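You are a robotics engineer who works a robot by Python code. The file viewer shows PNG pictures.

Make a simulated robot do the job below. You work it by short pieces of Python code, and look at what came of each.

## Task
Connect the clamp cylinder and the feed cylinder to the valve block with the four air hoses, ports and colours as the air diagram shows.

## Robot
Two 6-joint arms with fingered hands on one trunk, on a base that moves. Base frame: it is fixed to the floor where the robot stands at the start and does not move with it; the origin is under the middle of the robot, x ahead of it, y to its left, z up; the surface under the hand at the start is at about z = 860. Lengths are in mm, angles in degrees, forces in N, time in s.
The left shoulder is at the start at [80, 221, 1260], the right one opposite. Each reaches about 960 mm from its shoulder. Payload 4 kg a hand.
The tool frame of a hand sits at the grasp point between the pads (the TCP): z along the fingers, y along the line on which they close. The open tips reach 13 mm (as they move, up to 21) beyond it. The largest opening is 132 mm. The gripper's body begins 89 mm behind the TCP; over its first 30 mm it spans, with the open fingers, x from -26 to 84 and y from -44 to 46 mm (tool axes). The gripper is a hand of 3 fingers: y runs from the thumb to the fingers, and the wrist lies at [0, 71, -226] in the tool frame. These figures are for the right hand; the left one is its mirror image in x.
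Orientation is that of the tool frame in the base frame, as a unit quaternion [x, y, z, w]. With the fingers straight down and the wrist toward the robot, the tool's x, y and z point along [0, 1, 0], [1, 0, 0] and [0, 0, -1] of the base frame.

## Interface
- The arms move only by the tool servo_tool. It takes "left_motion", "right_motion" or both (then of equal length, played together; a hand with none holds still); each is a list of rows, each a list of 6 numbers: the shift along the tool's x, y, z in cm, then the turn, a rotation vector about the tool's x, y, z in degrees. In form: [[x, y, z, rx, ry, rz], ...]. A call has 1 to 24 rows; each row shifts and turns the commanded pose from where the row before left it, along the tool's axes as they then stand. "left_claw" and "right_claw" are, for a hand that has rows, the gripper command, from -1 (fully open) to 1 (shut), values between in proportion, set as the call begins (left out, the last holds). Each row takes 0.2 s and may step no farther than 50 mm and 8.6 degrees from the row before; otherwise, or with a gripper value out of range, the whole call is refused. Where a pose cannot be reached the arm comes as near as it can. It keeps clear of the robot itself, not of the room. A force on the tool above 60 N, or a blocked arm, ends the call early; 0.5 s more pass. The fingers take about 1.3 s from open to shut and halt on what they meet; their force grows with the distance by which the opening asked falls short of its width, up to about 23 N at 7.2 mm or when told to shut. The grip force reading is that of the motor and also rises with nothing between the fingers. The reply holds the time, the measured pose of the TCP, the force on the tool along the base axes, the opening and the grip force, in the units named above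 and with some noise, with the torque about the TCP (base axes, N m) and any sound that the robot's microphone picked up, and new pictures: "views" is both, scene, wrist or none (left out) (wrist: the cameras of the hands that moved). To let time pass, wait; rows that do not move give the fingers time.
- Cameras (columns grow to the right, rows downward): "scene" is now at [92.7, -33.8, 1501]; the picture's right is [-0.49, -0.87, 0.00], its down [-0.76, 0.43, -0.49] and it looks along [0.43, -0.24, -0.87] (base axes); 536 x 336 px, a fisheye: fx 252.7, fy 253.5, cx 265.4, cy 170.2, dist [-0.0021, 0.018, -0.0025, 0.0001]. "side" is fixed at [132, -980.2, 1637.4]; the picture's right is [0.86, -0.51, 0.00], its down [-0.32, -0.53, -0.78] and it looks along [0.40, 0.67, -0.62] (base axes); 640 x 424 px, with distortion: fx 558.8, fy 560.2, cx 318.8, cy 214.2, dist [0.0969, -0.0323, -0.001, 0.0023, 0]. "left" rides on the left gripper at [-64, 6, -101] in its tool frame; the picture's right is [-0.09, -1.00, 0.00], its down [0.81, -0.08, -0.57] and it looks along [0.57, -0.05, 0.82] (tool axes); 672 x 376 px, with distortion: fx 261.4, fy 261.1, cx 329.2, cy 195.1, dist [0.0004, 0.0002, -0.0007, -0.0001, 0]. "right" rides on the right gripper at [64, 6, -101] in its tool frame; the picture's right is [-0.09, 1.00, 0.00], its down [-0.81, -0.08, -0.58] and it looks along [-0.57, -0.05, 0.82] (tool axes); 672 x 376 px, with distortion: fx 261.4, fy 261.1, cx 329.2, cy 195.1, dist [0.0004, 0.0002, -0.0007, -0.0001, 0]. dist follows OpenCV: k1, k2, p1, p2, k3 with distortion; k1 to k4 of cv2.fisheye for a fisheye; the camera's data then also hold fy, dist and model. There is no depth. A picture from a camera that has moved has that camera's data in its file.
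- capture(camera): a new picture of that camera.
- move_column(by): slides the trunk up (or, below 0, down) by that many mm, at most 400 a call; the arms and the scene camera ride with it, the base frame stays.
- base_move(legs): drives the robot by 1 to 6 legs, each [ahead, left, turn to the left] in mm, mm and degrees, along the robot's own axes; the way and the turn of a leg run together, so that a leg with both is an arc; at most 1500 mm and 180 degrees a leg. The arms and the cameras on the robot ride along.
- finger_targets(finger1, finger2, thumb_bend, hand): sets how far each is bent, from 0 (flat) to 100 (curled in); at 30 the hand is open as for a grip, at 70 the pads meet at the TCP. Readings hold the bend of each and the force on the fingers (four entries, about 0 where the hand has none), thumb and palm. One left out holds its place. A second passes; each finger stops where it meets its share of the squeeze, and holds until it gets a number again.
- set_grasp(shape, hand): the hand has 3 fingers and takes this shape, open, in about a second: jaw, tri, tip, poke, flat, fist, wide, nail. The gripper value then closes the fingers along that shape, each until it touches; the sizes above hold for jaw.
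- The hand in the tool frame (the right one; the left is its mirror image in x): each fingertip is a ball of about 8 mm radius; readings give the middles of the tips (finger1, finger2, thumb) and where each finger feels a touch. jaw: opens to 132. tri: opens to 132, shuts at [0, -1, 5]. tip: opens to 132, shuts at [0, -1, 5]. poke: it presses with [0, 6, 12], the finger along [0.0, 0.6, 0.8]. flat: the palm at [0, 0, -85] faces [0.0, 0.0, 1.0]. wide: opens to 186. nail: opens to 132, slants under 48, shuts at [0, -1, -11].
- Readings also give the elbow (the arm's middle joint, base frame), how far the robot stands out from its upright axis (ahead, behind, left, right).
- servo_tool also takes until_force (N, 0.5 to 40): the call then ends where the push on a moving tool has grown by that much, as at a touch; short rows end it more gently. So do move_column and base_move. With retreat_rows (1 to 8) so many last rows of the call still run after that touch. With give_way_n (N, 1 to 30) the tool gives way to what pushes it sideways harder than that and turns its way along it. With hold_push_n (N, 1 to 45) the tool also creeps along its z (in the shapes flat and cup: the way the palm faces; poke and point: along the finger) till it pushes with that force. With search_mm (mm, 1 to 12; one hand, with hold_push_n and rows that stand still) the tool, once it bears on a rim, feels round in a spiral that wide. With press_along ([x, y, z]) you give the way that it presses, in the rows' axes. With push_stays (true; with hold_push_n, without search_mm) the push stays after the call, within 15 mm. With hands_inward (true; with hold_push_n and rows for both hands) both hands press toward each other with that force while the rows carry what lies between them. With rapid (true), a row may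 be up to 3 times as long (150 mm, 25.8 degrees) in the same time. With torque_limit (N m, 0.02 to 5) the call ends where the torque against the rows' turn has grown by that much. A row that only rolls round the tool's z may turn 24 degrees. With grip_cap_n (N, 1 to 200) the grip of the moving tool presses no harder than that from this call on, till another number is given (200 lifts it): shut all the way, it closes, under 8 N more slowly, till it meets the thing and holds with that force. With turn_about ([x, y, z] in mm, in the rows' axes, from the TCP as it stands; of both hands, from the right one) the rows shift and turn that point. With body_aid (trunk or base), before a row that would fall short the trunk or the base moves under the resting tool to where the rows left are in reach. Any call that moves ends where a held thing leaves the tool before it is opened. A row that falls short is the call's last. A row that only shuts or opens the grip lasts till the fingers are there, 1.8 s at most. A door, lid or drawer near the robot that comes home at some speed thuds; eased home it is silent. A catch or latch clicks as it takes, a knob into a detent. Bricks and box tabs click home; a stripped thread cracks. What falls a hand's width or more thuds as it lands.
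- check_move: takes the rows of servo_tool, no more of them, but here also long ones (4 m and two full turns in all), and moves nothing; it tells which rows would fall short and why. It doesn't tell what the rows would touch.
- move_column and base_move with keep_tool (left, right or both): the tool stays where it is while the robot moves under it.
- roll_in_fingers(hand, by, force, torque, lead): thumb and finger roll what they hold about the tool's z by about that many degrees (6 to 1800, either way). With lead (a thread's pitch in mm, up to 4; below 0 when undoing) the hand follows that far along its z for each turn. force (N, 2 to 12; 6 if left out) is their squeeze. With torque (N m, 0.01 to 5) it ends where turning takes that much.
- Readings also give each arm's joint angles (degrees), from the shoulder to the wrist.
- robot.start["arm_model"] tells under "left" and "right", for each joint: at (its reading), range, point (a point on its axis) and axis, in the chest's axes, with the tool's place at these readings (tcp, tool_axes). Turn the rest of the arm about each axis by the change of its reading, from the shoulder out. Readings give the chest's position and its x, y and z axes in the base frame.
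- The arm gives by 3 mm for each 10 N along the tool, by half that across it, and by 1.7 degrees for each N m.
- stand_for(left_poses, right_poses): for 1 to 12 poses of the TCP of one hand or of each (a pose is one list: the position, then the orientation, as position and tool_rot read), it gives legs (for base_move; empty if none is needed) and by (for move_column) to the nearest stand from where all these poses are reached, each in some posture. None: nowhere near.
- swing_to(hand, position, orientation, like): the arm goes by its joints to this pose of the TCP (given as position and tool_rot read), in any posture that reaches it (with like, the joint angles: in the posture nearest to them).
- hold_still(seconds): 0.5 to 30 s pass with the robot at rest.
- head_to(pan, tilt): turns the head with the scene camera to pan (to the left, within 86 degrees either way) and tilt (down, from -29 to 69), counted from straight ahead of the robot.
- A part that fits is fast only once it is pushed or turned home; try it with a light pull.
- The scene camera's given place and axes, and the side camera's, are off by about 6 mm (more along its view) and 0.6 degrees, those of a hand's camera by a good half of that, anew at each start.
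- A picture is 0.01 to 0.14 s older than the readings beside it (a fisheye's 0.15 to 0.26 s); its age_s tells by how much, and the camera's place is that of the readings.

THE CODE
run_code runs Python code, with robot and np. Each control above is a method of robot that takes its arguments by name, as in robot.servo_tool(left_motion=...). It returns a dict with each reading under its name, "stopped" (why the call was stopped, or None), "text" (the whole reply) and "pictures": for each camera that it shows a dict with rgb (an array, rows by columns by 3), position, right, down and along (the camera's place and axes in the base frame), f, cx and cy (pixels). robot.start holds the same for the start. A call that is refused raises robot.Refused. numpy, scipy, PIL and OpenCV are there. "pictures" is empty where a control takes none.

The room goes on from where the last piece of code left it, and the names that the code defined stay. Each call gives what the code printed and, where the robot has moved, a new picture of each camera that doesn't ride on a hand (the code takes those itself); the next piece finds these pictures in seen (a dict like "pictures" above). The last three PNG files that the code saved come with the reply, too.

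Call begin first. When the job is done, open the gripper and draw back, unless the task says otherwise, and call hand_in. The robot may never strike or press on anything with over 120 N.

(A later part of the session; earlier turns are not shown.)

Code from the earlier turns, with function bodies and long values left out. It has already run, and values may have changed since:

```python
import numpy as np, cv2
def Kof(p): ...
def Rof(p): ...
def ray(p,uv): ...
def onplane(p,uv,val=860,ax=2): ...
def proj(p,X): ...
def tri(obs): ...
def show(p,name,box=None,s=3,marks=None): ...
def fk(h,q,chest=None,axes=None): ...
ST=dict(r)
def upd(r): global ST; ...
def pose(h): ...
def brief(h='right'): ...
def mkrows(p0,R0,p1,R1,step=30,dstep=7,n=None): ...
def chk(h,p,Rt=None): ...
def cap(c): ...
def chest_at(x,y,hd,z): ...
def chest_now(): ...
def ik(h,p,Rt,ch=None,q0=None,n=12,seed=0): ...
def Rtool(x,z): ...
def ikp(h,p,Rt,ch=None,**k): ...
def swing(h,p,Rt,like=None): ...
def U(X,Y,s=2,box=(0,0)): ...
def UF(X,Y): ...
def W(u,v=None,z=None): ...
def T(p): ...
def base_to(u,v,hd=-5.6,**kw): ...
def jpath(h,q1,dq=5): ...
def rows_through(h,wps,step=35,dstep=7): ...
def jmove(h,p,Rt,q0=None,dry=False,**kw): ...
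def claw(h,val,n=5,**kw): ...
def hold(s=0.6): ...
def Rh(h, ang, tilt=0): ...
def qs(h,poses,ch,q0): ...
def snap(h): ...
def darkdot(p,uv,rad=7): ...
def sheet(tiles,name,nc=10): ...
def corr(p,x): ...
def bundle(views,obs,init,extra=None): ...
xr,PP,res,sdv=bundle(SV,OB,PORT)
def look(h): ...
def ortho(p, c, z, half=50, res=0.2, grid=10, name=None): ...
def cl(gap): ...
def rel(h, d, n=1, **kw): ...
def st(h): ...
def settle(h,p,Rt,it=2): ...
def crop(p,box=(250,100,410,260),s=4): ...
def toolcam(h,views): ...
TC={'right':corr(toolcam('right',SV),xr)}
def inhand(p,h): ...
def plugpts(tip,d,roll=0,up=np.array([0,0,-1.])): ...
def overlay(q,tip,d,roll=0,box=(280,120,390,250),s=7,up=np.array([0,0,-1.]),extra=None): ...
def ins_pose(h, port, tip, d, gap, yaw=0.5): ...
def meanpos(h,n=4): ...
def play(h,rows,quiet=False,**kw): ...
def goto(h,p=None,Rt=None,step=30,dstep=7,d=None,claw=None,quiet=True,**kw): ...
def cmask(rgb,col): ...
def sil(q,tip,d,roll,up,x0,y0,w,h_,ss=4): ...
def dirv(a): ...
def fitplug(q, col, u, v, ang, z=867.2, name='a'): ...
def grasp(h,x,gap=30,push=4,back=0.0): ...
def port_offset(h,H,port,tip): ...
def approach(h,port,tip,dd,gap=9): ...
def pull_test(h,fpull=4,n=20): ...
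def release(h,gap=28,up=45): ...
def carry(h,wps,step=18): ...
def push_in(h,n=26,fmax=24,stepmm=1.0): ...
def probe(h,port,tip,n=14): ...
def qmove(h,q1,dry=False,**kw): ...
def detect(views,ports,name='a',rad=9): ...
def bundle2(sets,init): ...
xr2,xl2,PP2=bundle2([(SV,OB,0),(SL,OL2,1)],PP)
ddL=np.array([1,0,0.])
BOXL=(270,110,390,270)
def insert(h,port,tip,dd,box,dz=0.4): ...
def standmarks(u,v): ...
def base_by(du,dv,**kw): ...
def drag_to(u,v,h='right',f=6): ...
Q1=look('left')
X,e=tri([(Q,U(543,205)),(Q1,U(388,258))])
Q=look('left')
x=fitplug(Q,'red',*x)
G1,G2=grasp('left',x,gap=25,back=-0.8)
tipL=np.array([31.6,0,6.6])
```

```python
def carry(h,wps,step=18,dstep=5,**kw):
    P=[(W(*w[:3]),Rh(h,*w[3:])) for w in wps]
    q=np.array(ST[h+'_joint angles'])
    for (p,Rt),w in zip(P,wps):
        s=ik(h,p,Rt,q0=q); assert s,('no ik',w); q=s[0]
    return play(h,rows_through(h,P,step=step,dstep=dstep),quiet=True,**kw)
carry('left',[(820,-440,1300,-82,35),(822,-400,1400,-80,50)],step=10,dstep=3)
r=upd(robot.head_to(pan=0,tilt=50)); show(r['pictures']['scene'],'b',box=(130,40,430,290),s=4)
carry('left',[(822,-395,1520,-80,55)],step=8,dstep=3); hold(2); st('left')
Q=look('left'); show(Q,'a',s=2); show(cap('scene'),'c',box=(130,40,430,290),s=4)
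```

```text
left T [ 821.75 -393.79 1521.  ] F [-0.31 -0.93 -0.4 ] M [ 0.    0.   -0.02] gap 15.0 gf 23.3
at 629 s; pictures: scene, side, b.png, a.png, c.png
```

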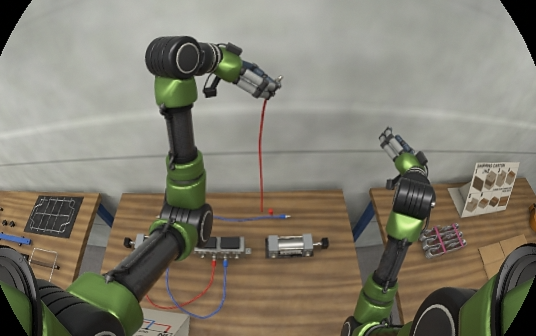

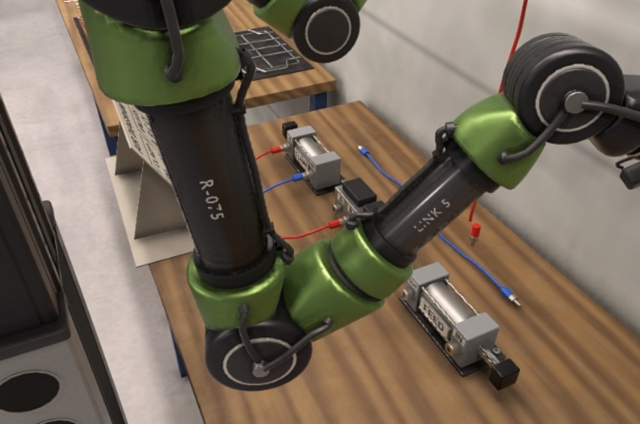

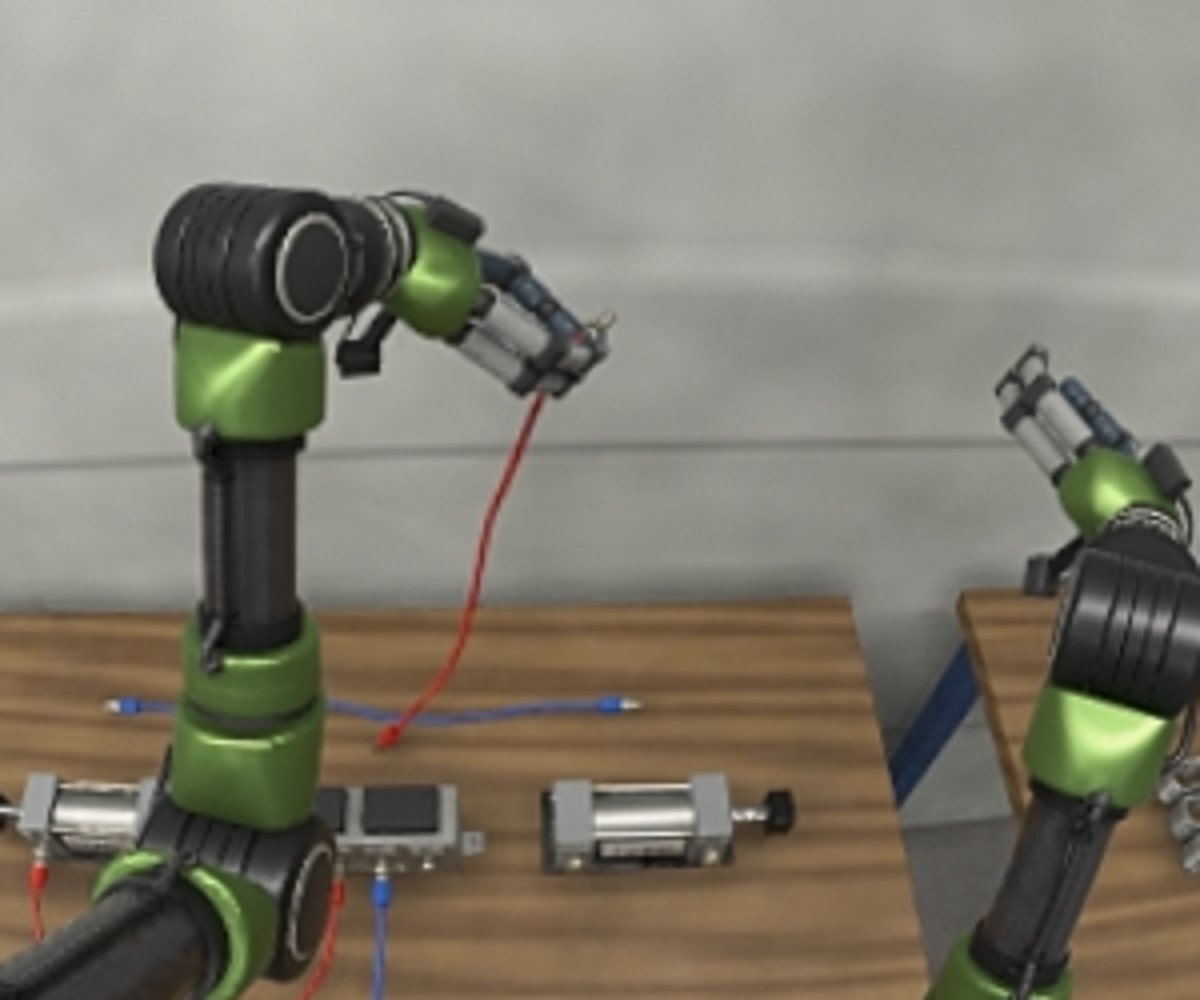

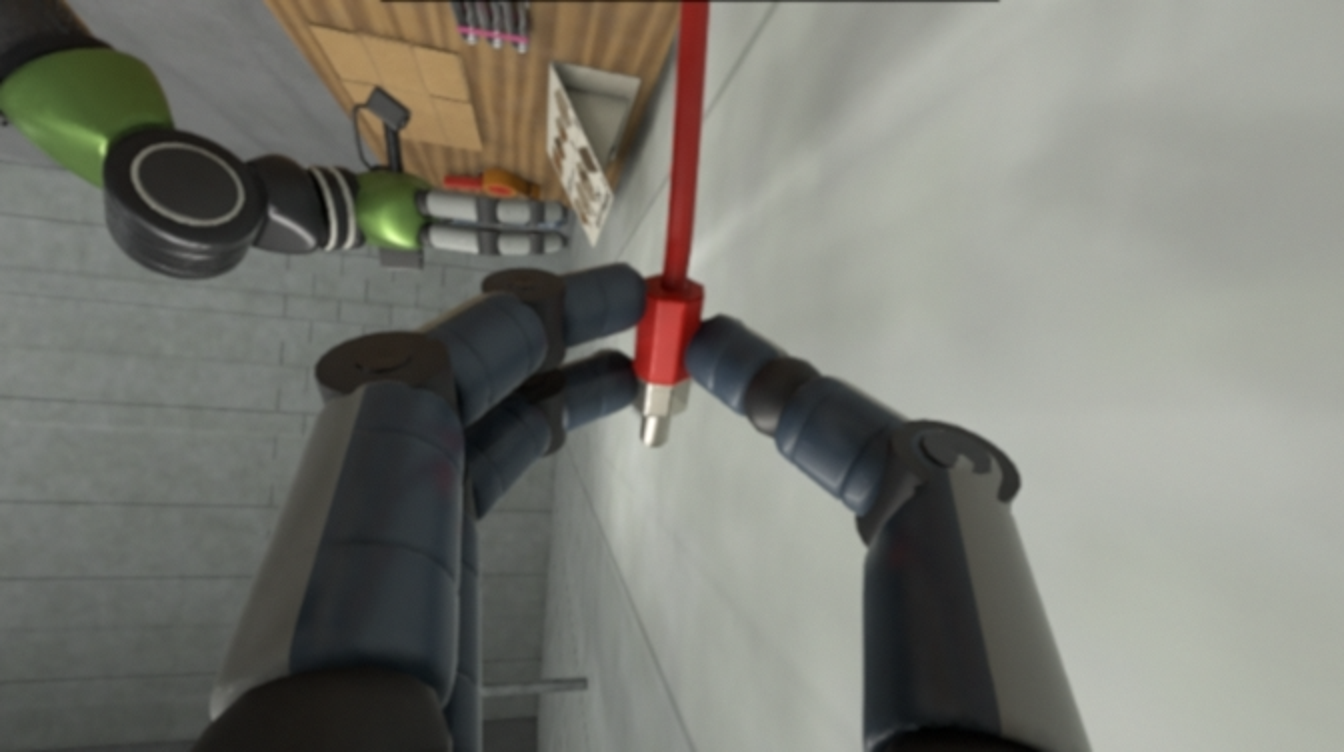

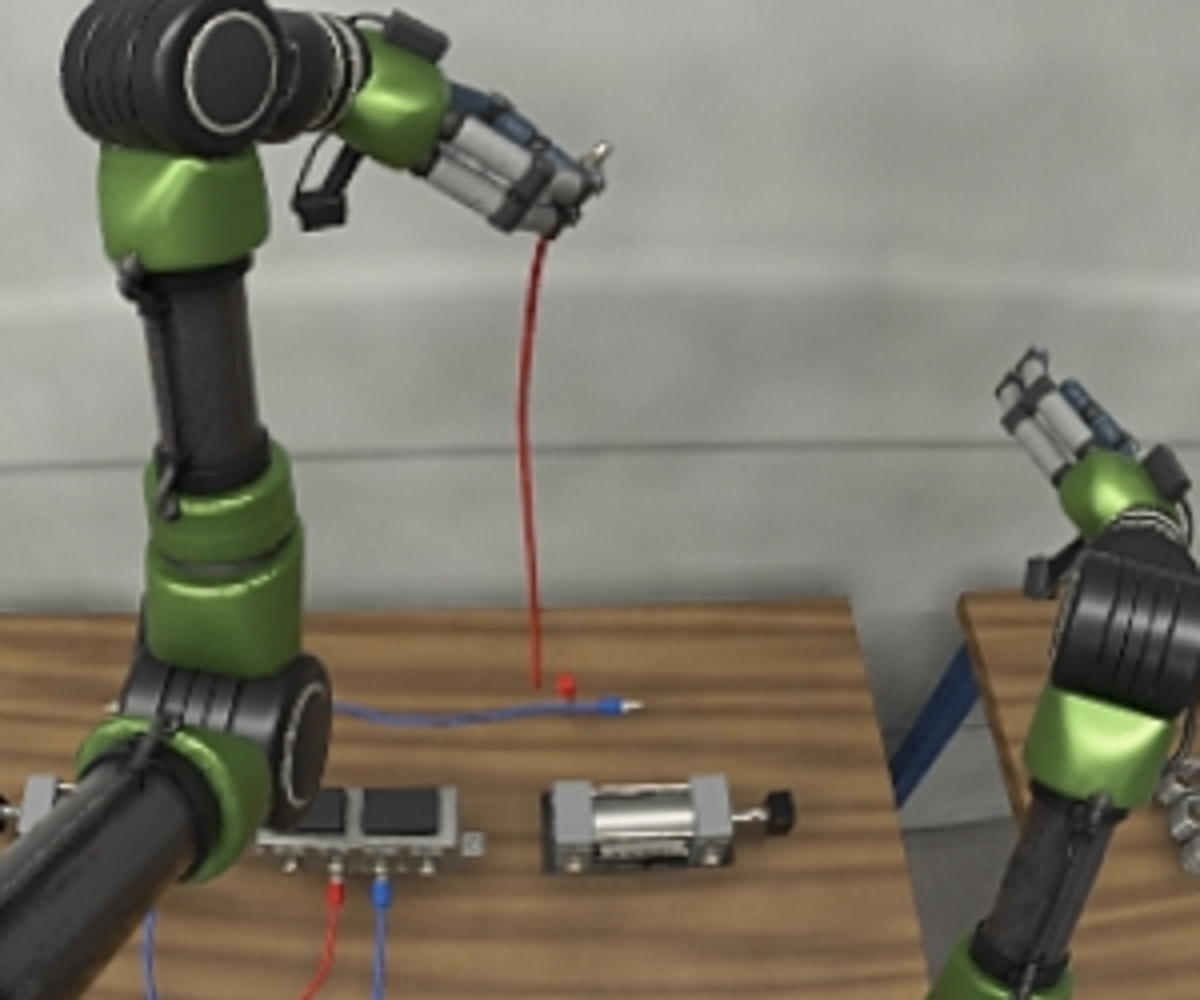

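```python
carry('left',[(822,-385,1550,-80,58)],step=5,dstep=2); hold(5)
base_by(-150,0,until_force=6); 
carry('left',[(560,-400,1545,-80,58)],step=7,dstep=2); hold(3); st('left'); print(T(ST['left_elbow']))
a=cap('scene'); b=cap('side'); show(a,'a',box=(130,40,430,336),s=3)
```

```text
base [  64.95 -371.33] -6.5 None
  left T [ 560.16 -401.55 1544.7 ] F [-0.66  0.54 -1.6 ] M [ 0.02 -0.01 -0.03] gap 15.7 gf 23.0
[ 420.73 -218.49 1321.6 ]
at 651 s; pictures: scene, side, a.png
```

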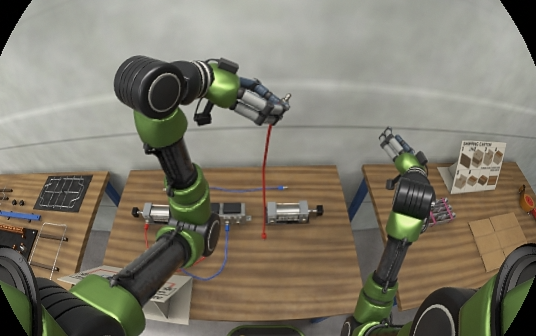

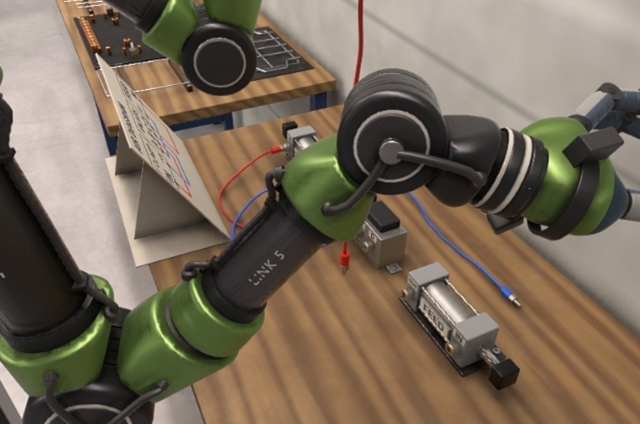

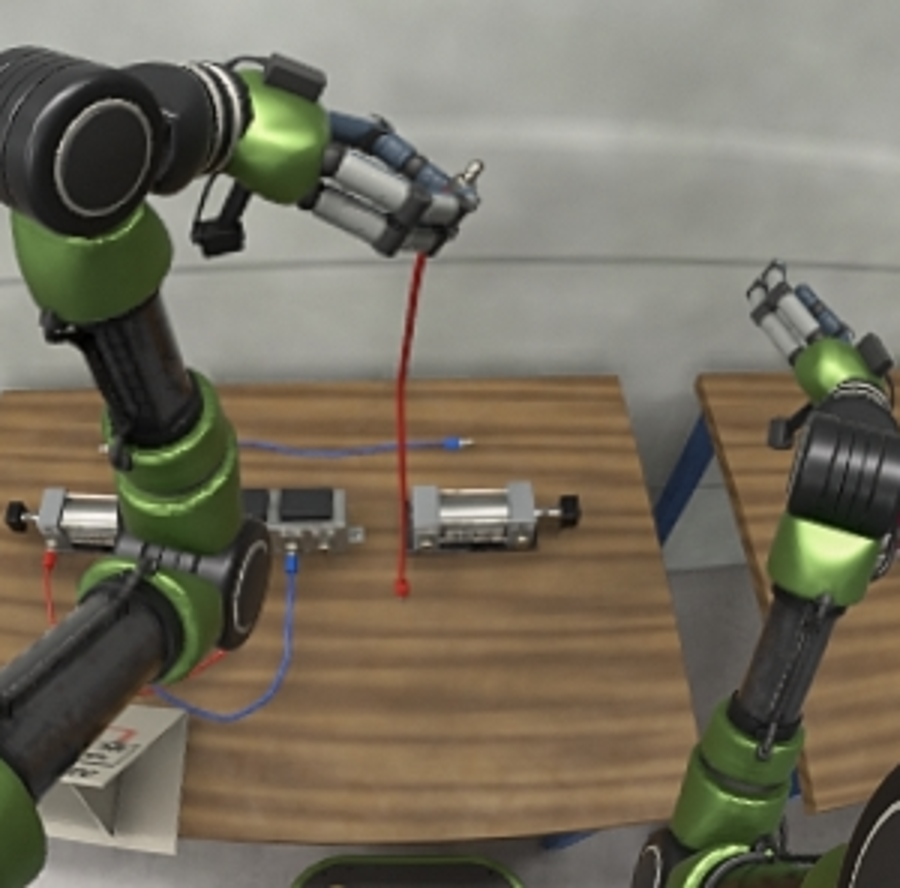

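```python
for bu,bv in [(65,-371),(140,-371),(215,-371)]:
  for z in (1460,1500,1540,1576):
    x_,y_,_=W(bu,bv,0); ch=chest_at(x_,y_,-6.5,z)
    print(bu,z,qs('left',[(W(590,-540,915),Rh('left',0)),(W(620,-540,910),Rh('left',0)),(W(650,-540,910),Rh('left',0)),(W(640,-540,950),Rh('left',0)),(W(590,-410,915),Rh('left',0)),(W(650,-410,910),Rh('left',0))],ch,[-45,30,0,50,-35,-100,-50]))
```

```text
65 1460 ['29/-107/-45', 'none', 'none', 'none', 'none', '49/-108/-61']
65 1500 ['none', 'none', 'none', 'none', '60/-111/-59', '38/-101/-56']
65 1540 ['none', 'none', 'none', 'none', '50/-104/-54', 'none']
65 1576 ['none', 'none', 'none', 'none', '38/-97/-50', 'none']
140 1460 ['none', 'none', '35/-110/-45', 'none', 'none', 'none']
140 1500 ['46/-113/-42', '33/-107/-41', 'none', '39/-112/-46', 'none', '63/-112/-58']
140 1540 ['31/-104/-37', 'none', 'none', '19/-100/-39', '68/-112/-53', '53/-105/-54']
140 1576 ['none', 'none', 'none', 'none', '60/-107/-50', '42/-98/-49']
215 1460 ['none', 'none', 'none', 'none', 'none', 'none']
215 1500 ['none', 'none', '49/-114/-41', 'none', 'none', 'none']
215 1540 ['53/-114/-35', '45/-110/-36', '35/-105/-37', 'none', 'none', '70/-113/-52']
215 1576 ['41/-107/-32', '29/-100/-32', 'none', '40/-108/-37', '73/-113/-45', '62/-107/-48']
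at 651 s; pictures: none, as the robot has not moved
```

```python
QPARK_R2=[55,0,0,140,-20,-70,-60]
qmove('right',QPARK_R2)
carry('left',[(600,-490,1470,-50,58),(605,-510,1440,-40,58)],step=7,dstep=2); hold(3)
a=cap('scene'); b=cap('side'); show(a,'a',box=(130,40,430,336),s=3)
```

```text
tcp range [  440.26 -1016.18  1394.8 ] [ 629.05 -768.68 1395.18] end [  440.26 -1016.18  1395.18] elbow [ 163.14 -622.28 1200.04] wrist [ 302.64 -828.68 1437.35] z axis [ 0.79 -0.61 -0.06]
t 654.8 right pos [  336.6 -1055.2  1394.7] q [ 56.   -0.3   0.  140.5 -18.9 -70.1 -60.7] F [ 0.  -0.1 -0.6] M [0.01, -0.04, 0.02] gap 29.3 gf 0.1 stop None
at 664 s; pictures: scene, side, a.png
```

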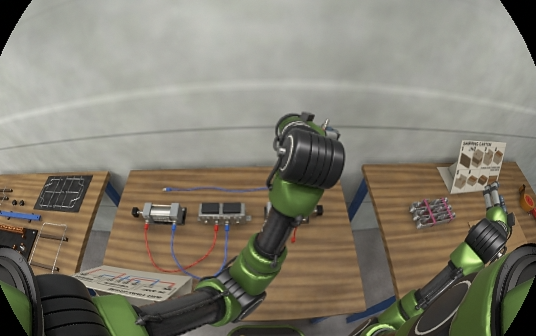

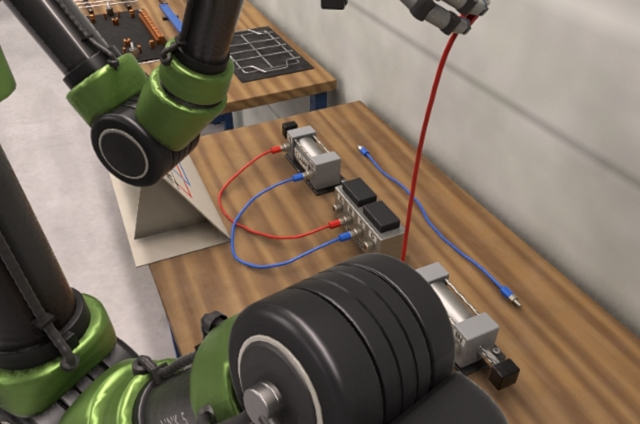

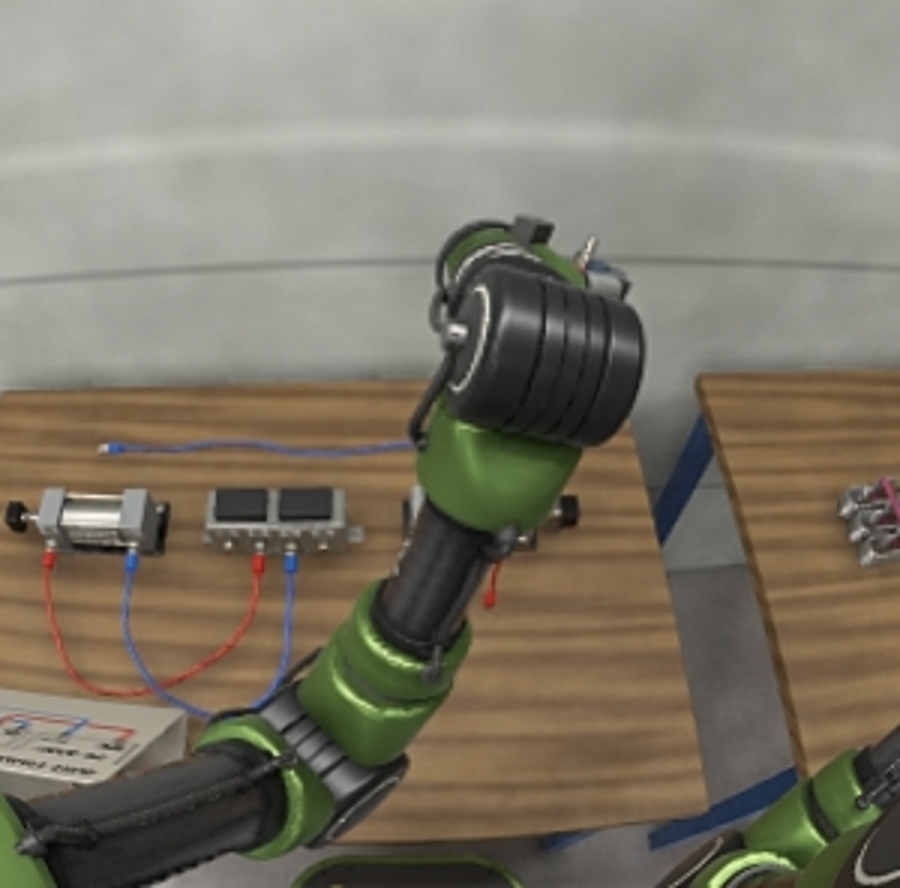

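```python
base_by(-110,0,keep_tool='left'); st('left')
wp=[(575,-515,1400,-38,55),(510,-520,1335,-35,48),(440,-520,1250,-30,40),(385,-500,1160,-20,32)]
print(qs('left',[(W(*w[:3]),Rh('left',*w[3:])) for w in wp],chest_now(),ST['left_joint angles']))
```

```text
base [ -44.3  -370.09] -6.7 None
  left T [ 604.94 -508.8  1440.5 ] F [ 0.1   0.01 -0.9 ] M [-0.01 -0.02  0.03] gap 15.4 gf 23.0
['112/-90/-87', '115/-97/-84', '113/-105/-77', '108/-114/-64']
at 667 s; pictures: scene, side
```

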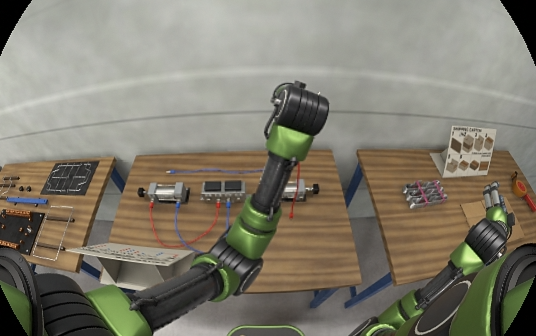

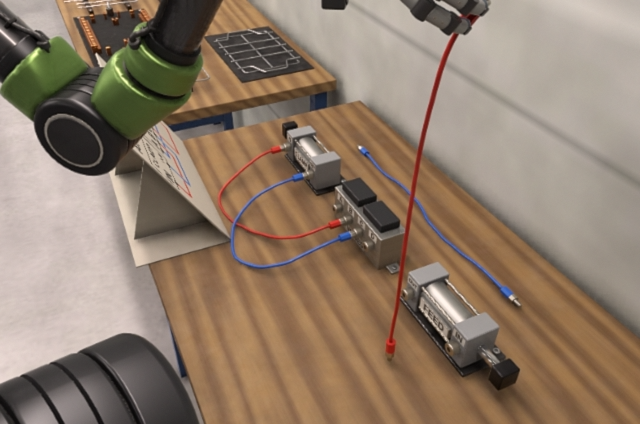

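```python
carry('left',wp[:3]+[(390,-505,1170,-25,36)],step=10,dstep=3); hold(1); st('left')
```

```text
left T [ 391.93 -504.76 1171.  ] F [0.18 0.22 0.5 ] M [ 0.01 -0.01 -0.01] gap 15.5 gf 23.1
at 676 s; pictures: scene, side
```

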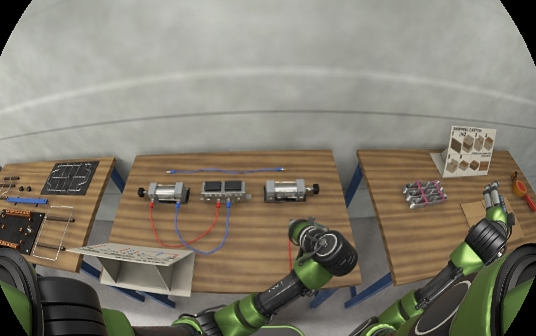

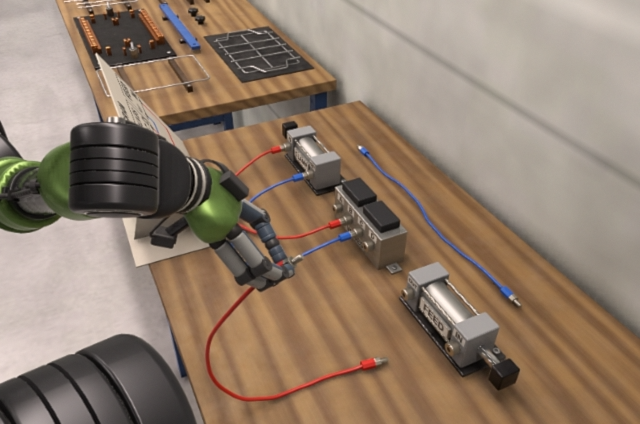

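```python
carry('left',[(430,-420,1070,-18,25),(490,-340,985,-8,12)],step=12,dstep=3)
base_by(140,0,keep_tool='left'); st('left')
print(qs('left',[(W(560,-272,925),Rh('left',0)),(W(650,-269,910),Rh('left',0)),(W(590,-137,925),Rh('left',0)),(W(650,-137,910),Rh('left',0))],chest_now(),ST['left_joint angles']))
carry('left',[(560,-275,925,0,0)],step=12,dstep=3)
H1=look('left'); show(H1,'b',s=2); print(T(ST['left_elbow']))
tipL=np.array([30.8,0,6.6])
sheet([overlay(inhand(g,'left'),tipL,ddL,0,box=BOXL,s=6) for g in (G2,H1)],'a',2)
```

```text
base [  94.2  -367.36] -6.3 None
  left T [ 488.66 -340.54  984.5 ] F [ 0.22 -0.18 -0.8 ] M [-0.    0.01 -0.03] gap 15.4 gf 22.9
['79/-104/-66', '54/-94/-65', '81/-92/-82', '64/-87/-78']
[ 256.17 -186.99 1205.8 ]
at 689 s; pictures: scene, side, b.png, a.png
```

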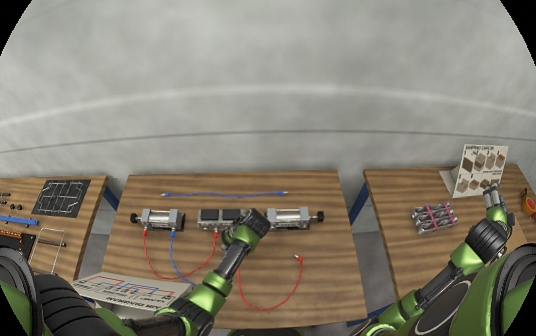

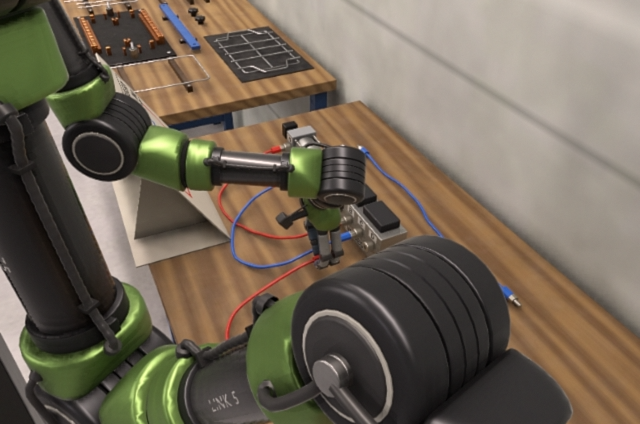

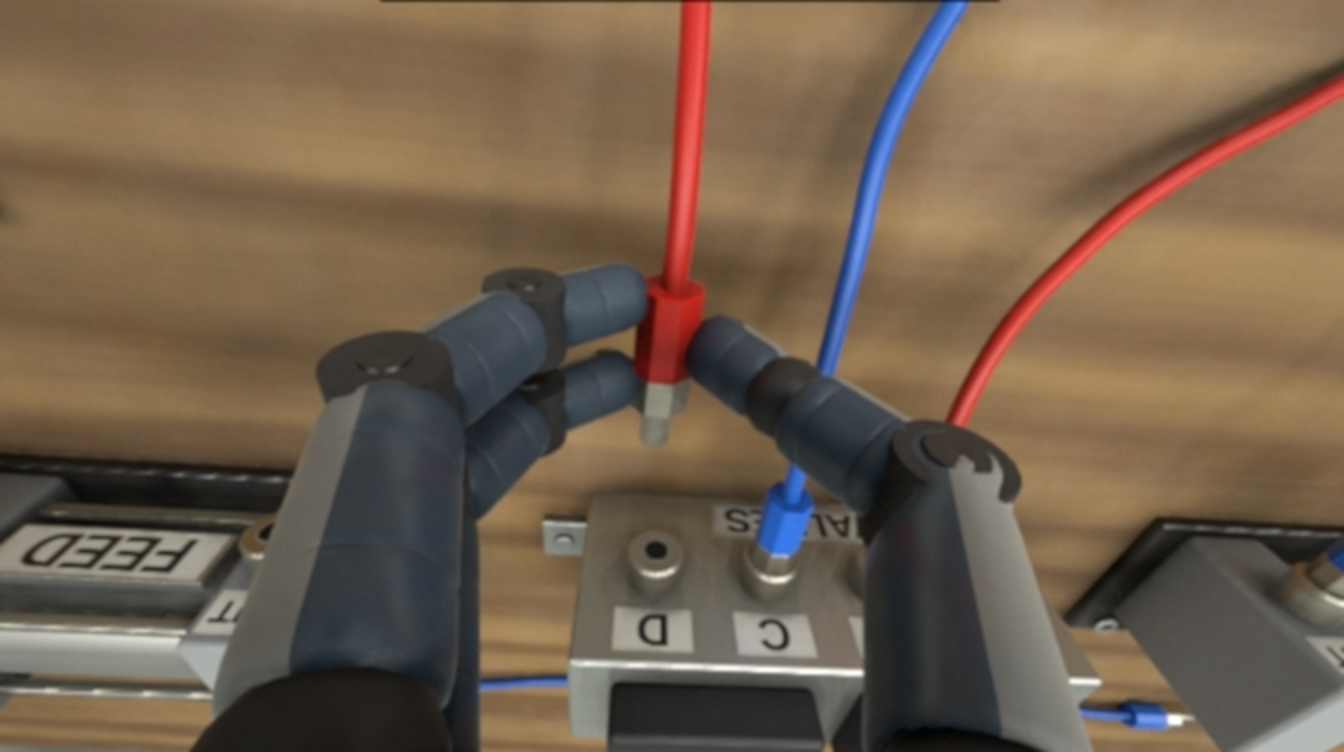

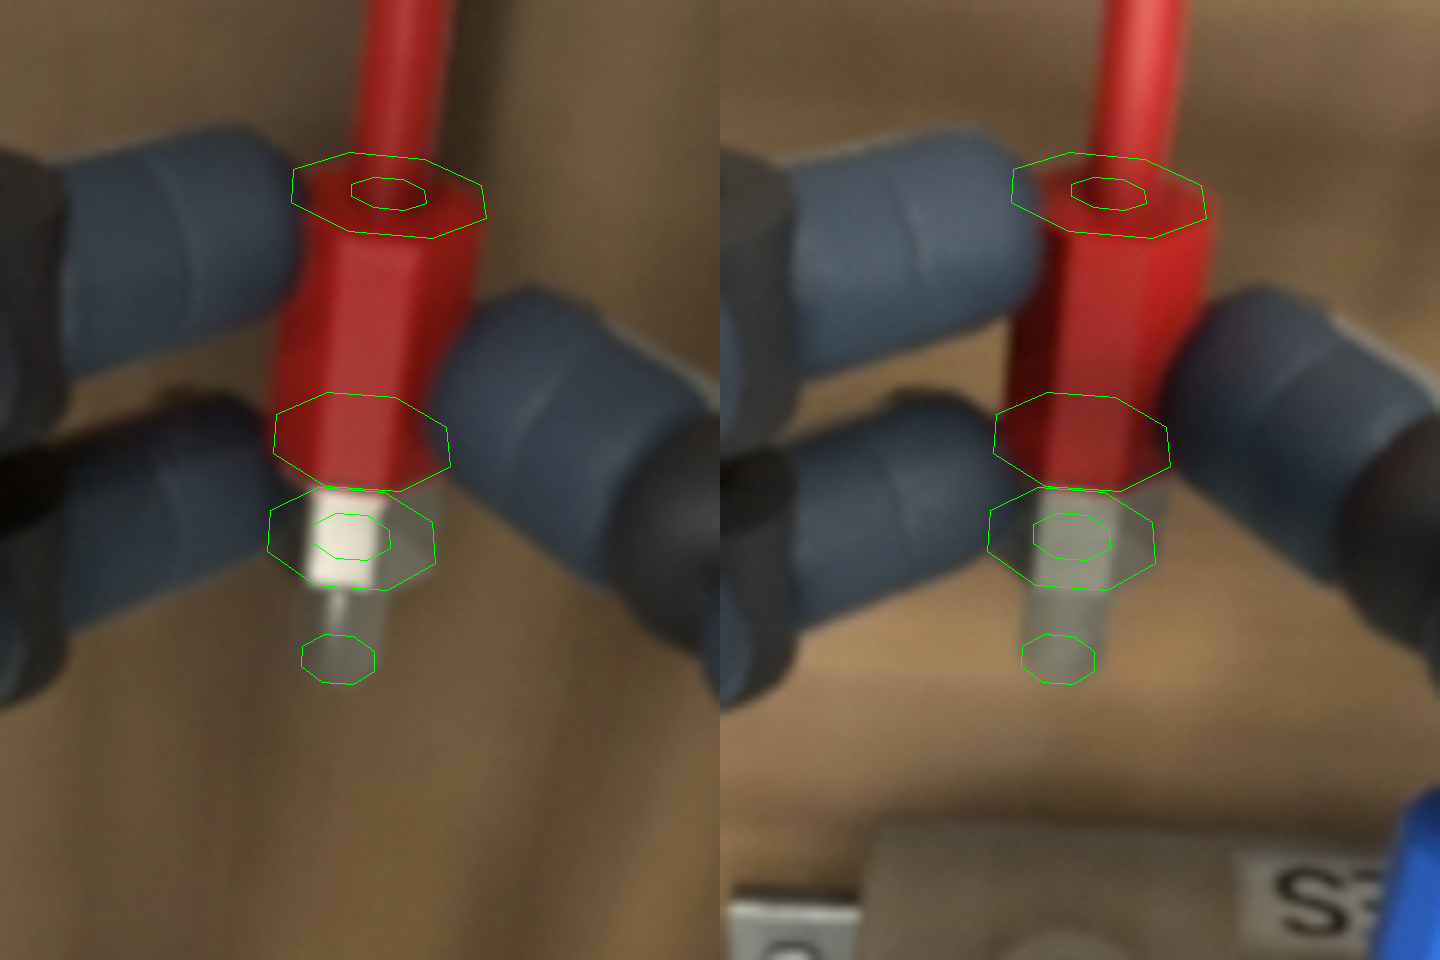

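```python
def insert(h,port,tip,dd,box,dz=0.6):
    H1,off=approach(h,port,tip,dd,gap=12); print(off)
    rel(h,[0,off[1],off[2]+dz]); rel(h,[off[0]-2,0,0],n=5); H2=look(h); st(h)
    H3,depth=probe(h,port,tip); ims=[H2,H3]; ok=False
    if depth>2.2:
        ok=push_in(h); ims=[H3,look(h)]
        if ok: ims[1]=pull_test(h)
    sheet([overlay(inhand(g,h),tip,dd,0,box=box,s=6) for g in ims],'a',2); return ok
tipL=np.array([30.8,-0.7,6.6]); ddL=np.array([1,0.01,0])
ok=insert('left',PP2['D'],tipL,ddL,BOXL)
```

```text
port in tool: readings [43.09 -1.74  4.06] picture [43.09 -1.21  5.44]  tip->port (u,v,z) [12.29  0.68  1.16]
port in tool: readings [43.3  -1.66  4.06] picture [43.3  -1.16  5.49]  tip->port (u,v,z) [12.49  0.63  1.11]
port in tool: readings [43.3  -1.66  4.06] picture [43.3  -1.17  5.47]  tip->port (u,v,z) [12.49  0.64  1.13]
  left T [ 615.37 -270.84  908.1 ] F [ 0.   0.  -1.1] M [0.02 0.   0.  ] gap 15.2 gf 23.0
[12.42  0.65  1.13]
  left T [ 626.15 -269.08  909.2 ] F [-0.75  0.43 -1.3 ] M [-0.02 -0.02  0.01] gap 15.2 gf 22.9
  >> ["stopped in row 8 (left hand): the force on the tool changed by as much as was asked; the commanded pose now lies on the row's line, as far along as the tool got"]
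  left T [ 631.04 -267.8   909.9 ] F [-1.05 -0.6  -0.5 ] M [ 0.02  0.03 -0.01] gap 15.2 gf 23.0
depth 3.1908174154588096
0 [ 631.08 -268.2   909.8 ] [-1.89  0.82 -1.5 ] 15.0
1 [ 631.27 -268.08  909.8 ] [-5.45  0.27 -1.2 ] 15.0
2 [ 631.36 -267.97  909.6 ] [-5.53  0.06  0.  ] 15.1
3 [ 632.5  -268.26  911.1 ] [-3.33  0.18 -0.8 ] 15.1
4 [ 634.28 -268.99  909.7 ] [-4.64  0.15 -0.4 ] 15.1
5 [ 634.57 -268.96  909.7 ] [-5.91 -0.18 -0.6 ] 15.1
6 [ 634.07 -268.91  910.1 ] [-7.43 -0.03 -0.4 ] 15.1
7 [ 636.71 -268.15  910.2 ] [-8.34 -0.01  0.6 ] 15.1
8 [ 636.81 -268.24  910.1 ] [-9.72 -0.25  0.8 ] 15.1
9 [ 637.2 -269.1  910.1] [-10.25  -0.     0.6 ] 15.1
10 [ 637.39 -268.99  909.7 ] [-12.3   -1.61   1.2 ] 15.1
11 [ 636.3  -268.09  909.3 ] [-12.14   0.82   1.3 ] 15.1
12 [ 636.58 -267.86  909.4 ] [-13.77  -0.95   1.3 ] 15.1
13 [ 637.84 -269.44  910.2 ] [-15.98  -0.96   1.4 ] 15.1
  >> ['heard: snap']
14 [ 640.74 -269.36  910.5 ] [-12.36  -1.01   1.4 ] 15.1
15 [ 640.87 -269.65  910.6 ] [-12.09   0.32   1.2 ] 15.1
16 [ 641.06 -269.53  910.6 ] [-12.57  -0.93   2.  ] 15.3
0 [ 641.48 -268.68  909.3 ] [-11.21  -0.5   -1.  ]
1 [ 641.38 -268.69  909.4 ] [-8.75 -0.96 -1.9 ]
2 [ 641.07 -268.62  909.3 ] [-3.63 -0.86 -0.2 ]
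3 [ 640.97 -268.63  909.4 ] [-1.01 -1.   -0.4 ]
4 [ 641.69 -268.76  912.3 ] [ 1.5   0.05 -1.8 ]
5 [ 641.51 -268.98  912.3 ] [ 4.71  1.17 -1.7 ]
  left T [ 641.7  -268.86  912.2 ] F [ 2.04 -0.3  -0.1 ] M [-0.01  0.05 -0.01] gap 15.3 gf 23.1
at 717 s; pictures: scene, side, a.png
```

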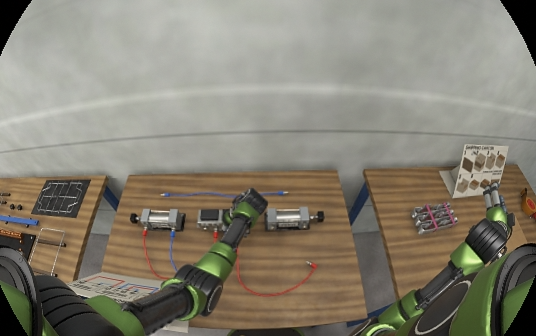

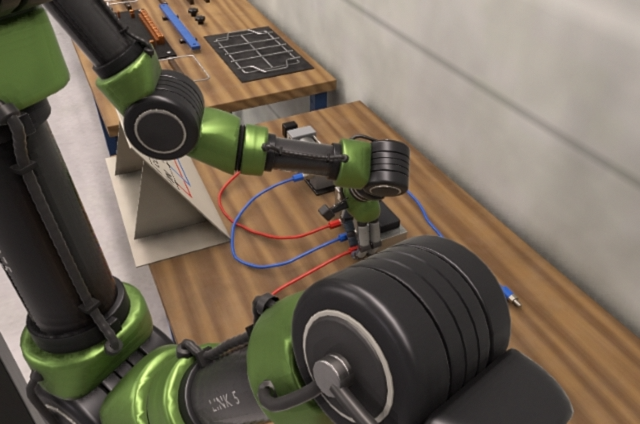

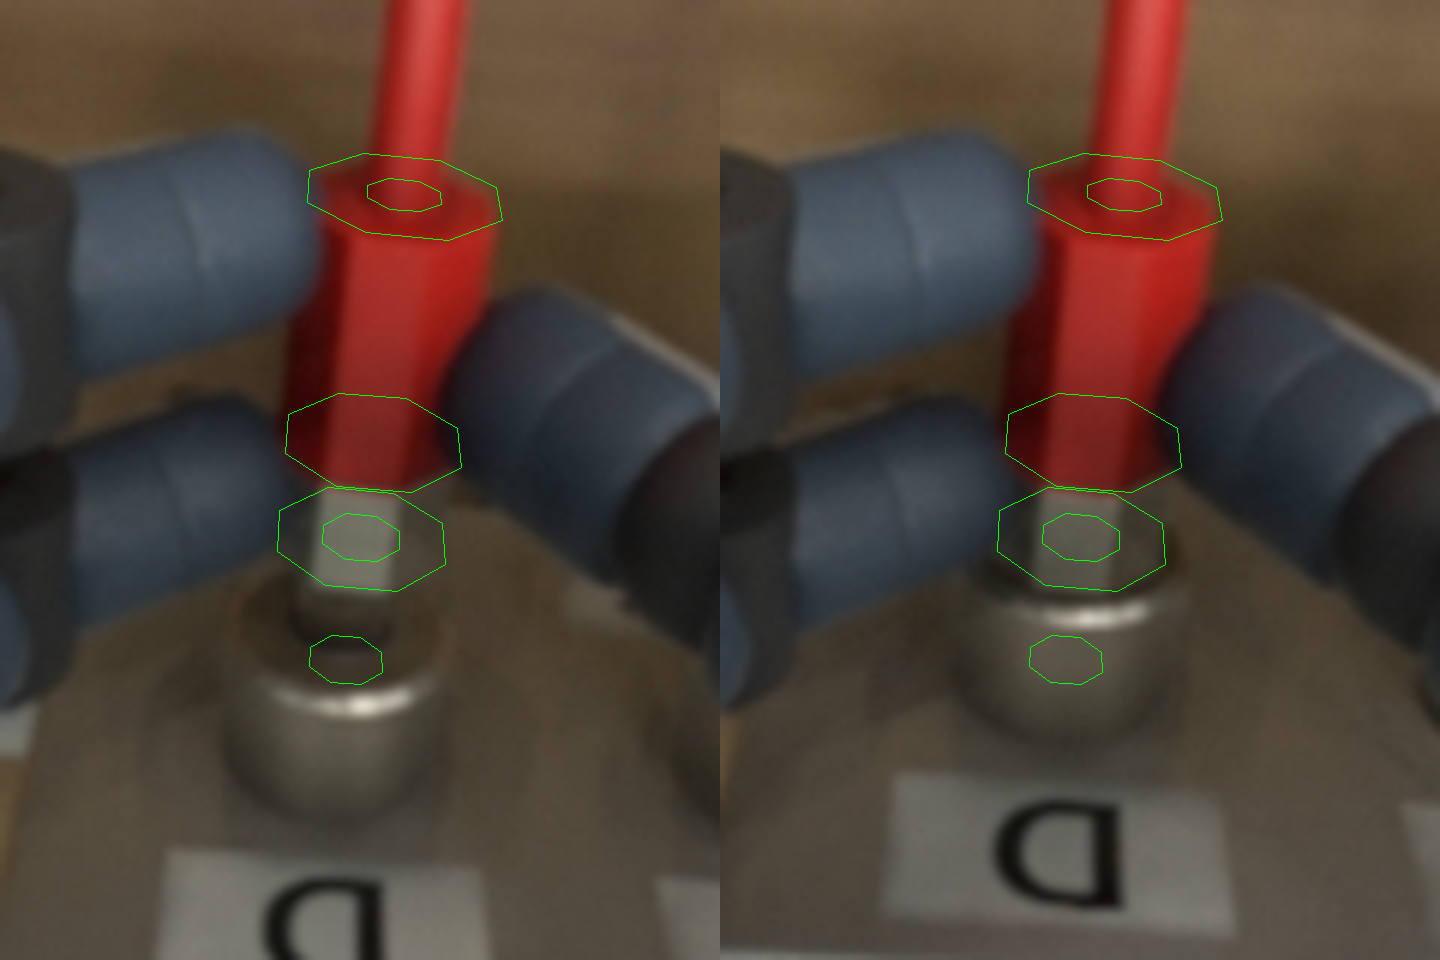

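```python
H4=release('left',gap=25)
carry('left',[(620,-260,1000,-10,15)],step=20)
qmove('left',[10,5,0,135,-20,-70,-60])
claw('right',cl(80),3)
pa=jmove('right',W(580,-480,975),Rh('right',0,10),q0=[-10,20,0,80,-38,-95,-80],dry=True)
jmove('right',W(580,-480,975),Rh('right',0,10),q0=[-10,20,0,80,-38,-95,-80])
hold(0.6); SF=[snap('right')]
for pp in (W(590,-410,925),W(585,-475,912),W(600,-540,912),W(590,-540,950),W(560,-500,935)):
    goto('right',pp,Rh('right',0)); hold(0.6); SF.append(snap('right')); print(T(SF[-1]['tp']))
PF={'fOUT':W(658.5,-409,902),'fIN':W(660,-539,902)}
OF=detect([corr(p,xr) for p in SF],PF); show(SF[-1],'b',s=2)
```

```text
left T [ 637.27 -269.8   956.1 ] F [0.38 0.24 0.6 ] M [-0.    0.01  0.01] gap 23.7 gf 0.0
tcp range [ 653.19 -249.11 1037.3 ] [ 745.16  -73.39 1400.78] end [ 727.05  -73.39 1400.78] elbow [ 250.03 -139.24 1204.96] wrist [ 495.98 -100.65 1442.67] z axis [ 0.98 -0.16 -0.06]
t 725.8 left pos [ 717.3 -143.3 1399.9] q [ 10.    5.    0.  135.2 -20.  -70.4 -60.6] F [-0.3 -0.4  0.1] M [0.01, 0.02, -0.01] gap 23.7 gf 0.1 stop None
target q [ -27.19    4.5     0.     90.57  -40.79 -103.3   -67.03] tcp range [ 500.89 -999.19  975.  ] [ 671.7  -480.   1364.29]
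target q [ -27.19    4.5     0.     90.57  -40.79 -103.3   -67.03] tcp range [ 500.89 -999.19  975.  ] [ 671.7  -480.   1364.29]
t 736.5 right pos [ 528.3 -534.2  975.5] q [ -27.4    3.9    0.    91.6  -41.  -103.7  -67.1] F [ 0.2  0.6 -0.2] M [0.01, -0.02, 0.01] gap 80.2 gf 0.0 stop None
[ 588.47 -408.52  925.6 ]
[ 585.59 -475.43  911.2 ]
[ 598.81 -539.54  911.2 ]
[ 591.16 -540.49  951.3 ]
[ 560.58 -499.08  934.  ]
at 746 s; pictures: scene, side, a.png, b.png
```

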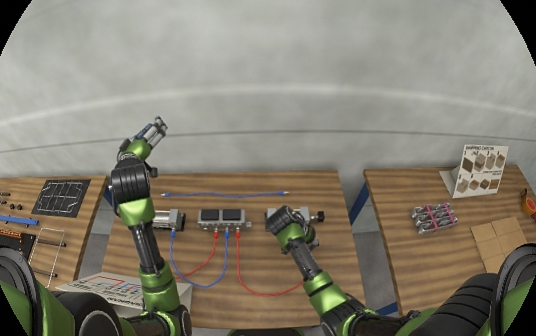

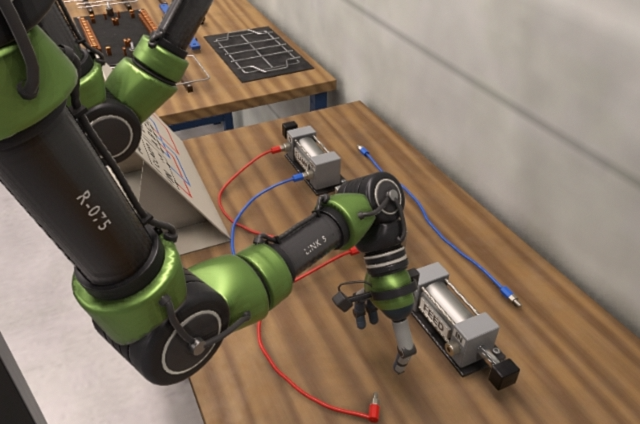

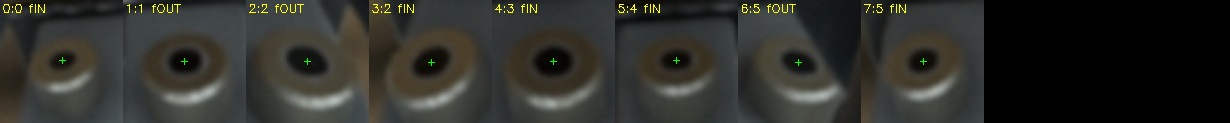

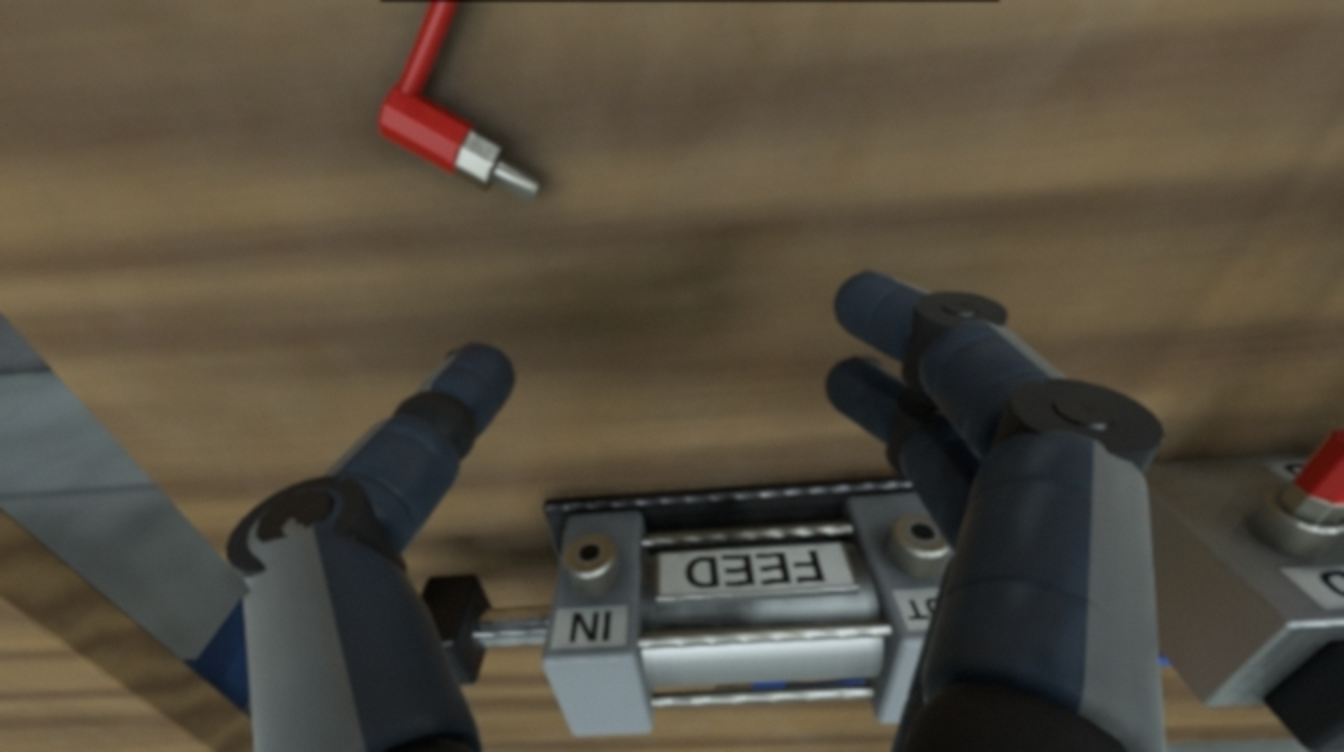

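```python
cv=[corr(p,xr) for p in SF]
for k in PF:
    X,e=tri([(cv[i],d) for i,kk,d in OF if kk==k]); print(k,T(X),np.array(e)); PP[k]=X
Q=cv[-1]; print(T(onplane(Q,U(400,108),868)),T(onplane(Q,U(535,188),868)))
a_=T(onplane(Q,U(390,105),868));b_=T(onplane(Q,U(535,188),868)); ang=np.degrees(np.arctan2(*(b_-a_)[[1,0]])); g=a_+(b_-a_)*15/46
x=fitplug(Q,'red',g[0],g[1],ang,name=None)
claw('right',cl(30),4)
carry('right',[(x[0]-2,x[1]-3,905,x[2])],step=20)
Q=look('right'); show(Q,'b',s=2); x=fitplug(Q,'red',*x)
```

```text
fOUT [ 659.5  -408.34  902.77] [0.17 0.55 0.56]
fIN [ 659.92 -538.38  903.5 ] [0.44 0.75 0.66 0.39 0.79]
[ 503.71 -570.45  868.  ] [ 528.76 -536.77  868.  ]
plug grip point [ 511.89 -561.87   50.2 ] cost -947
plug grip point [ 512.78 -563.59   54.7 ] cost -987
at 751 s; pictures: scene, side, b.png, a.png
```

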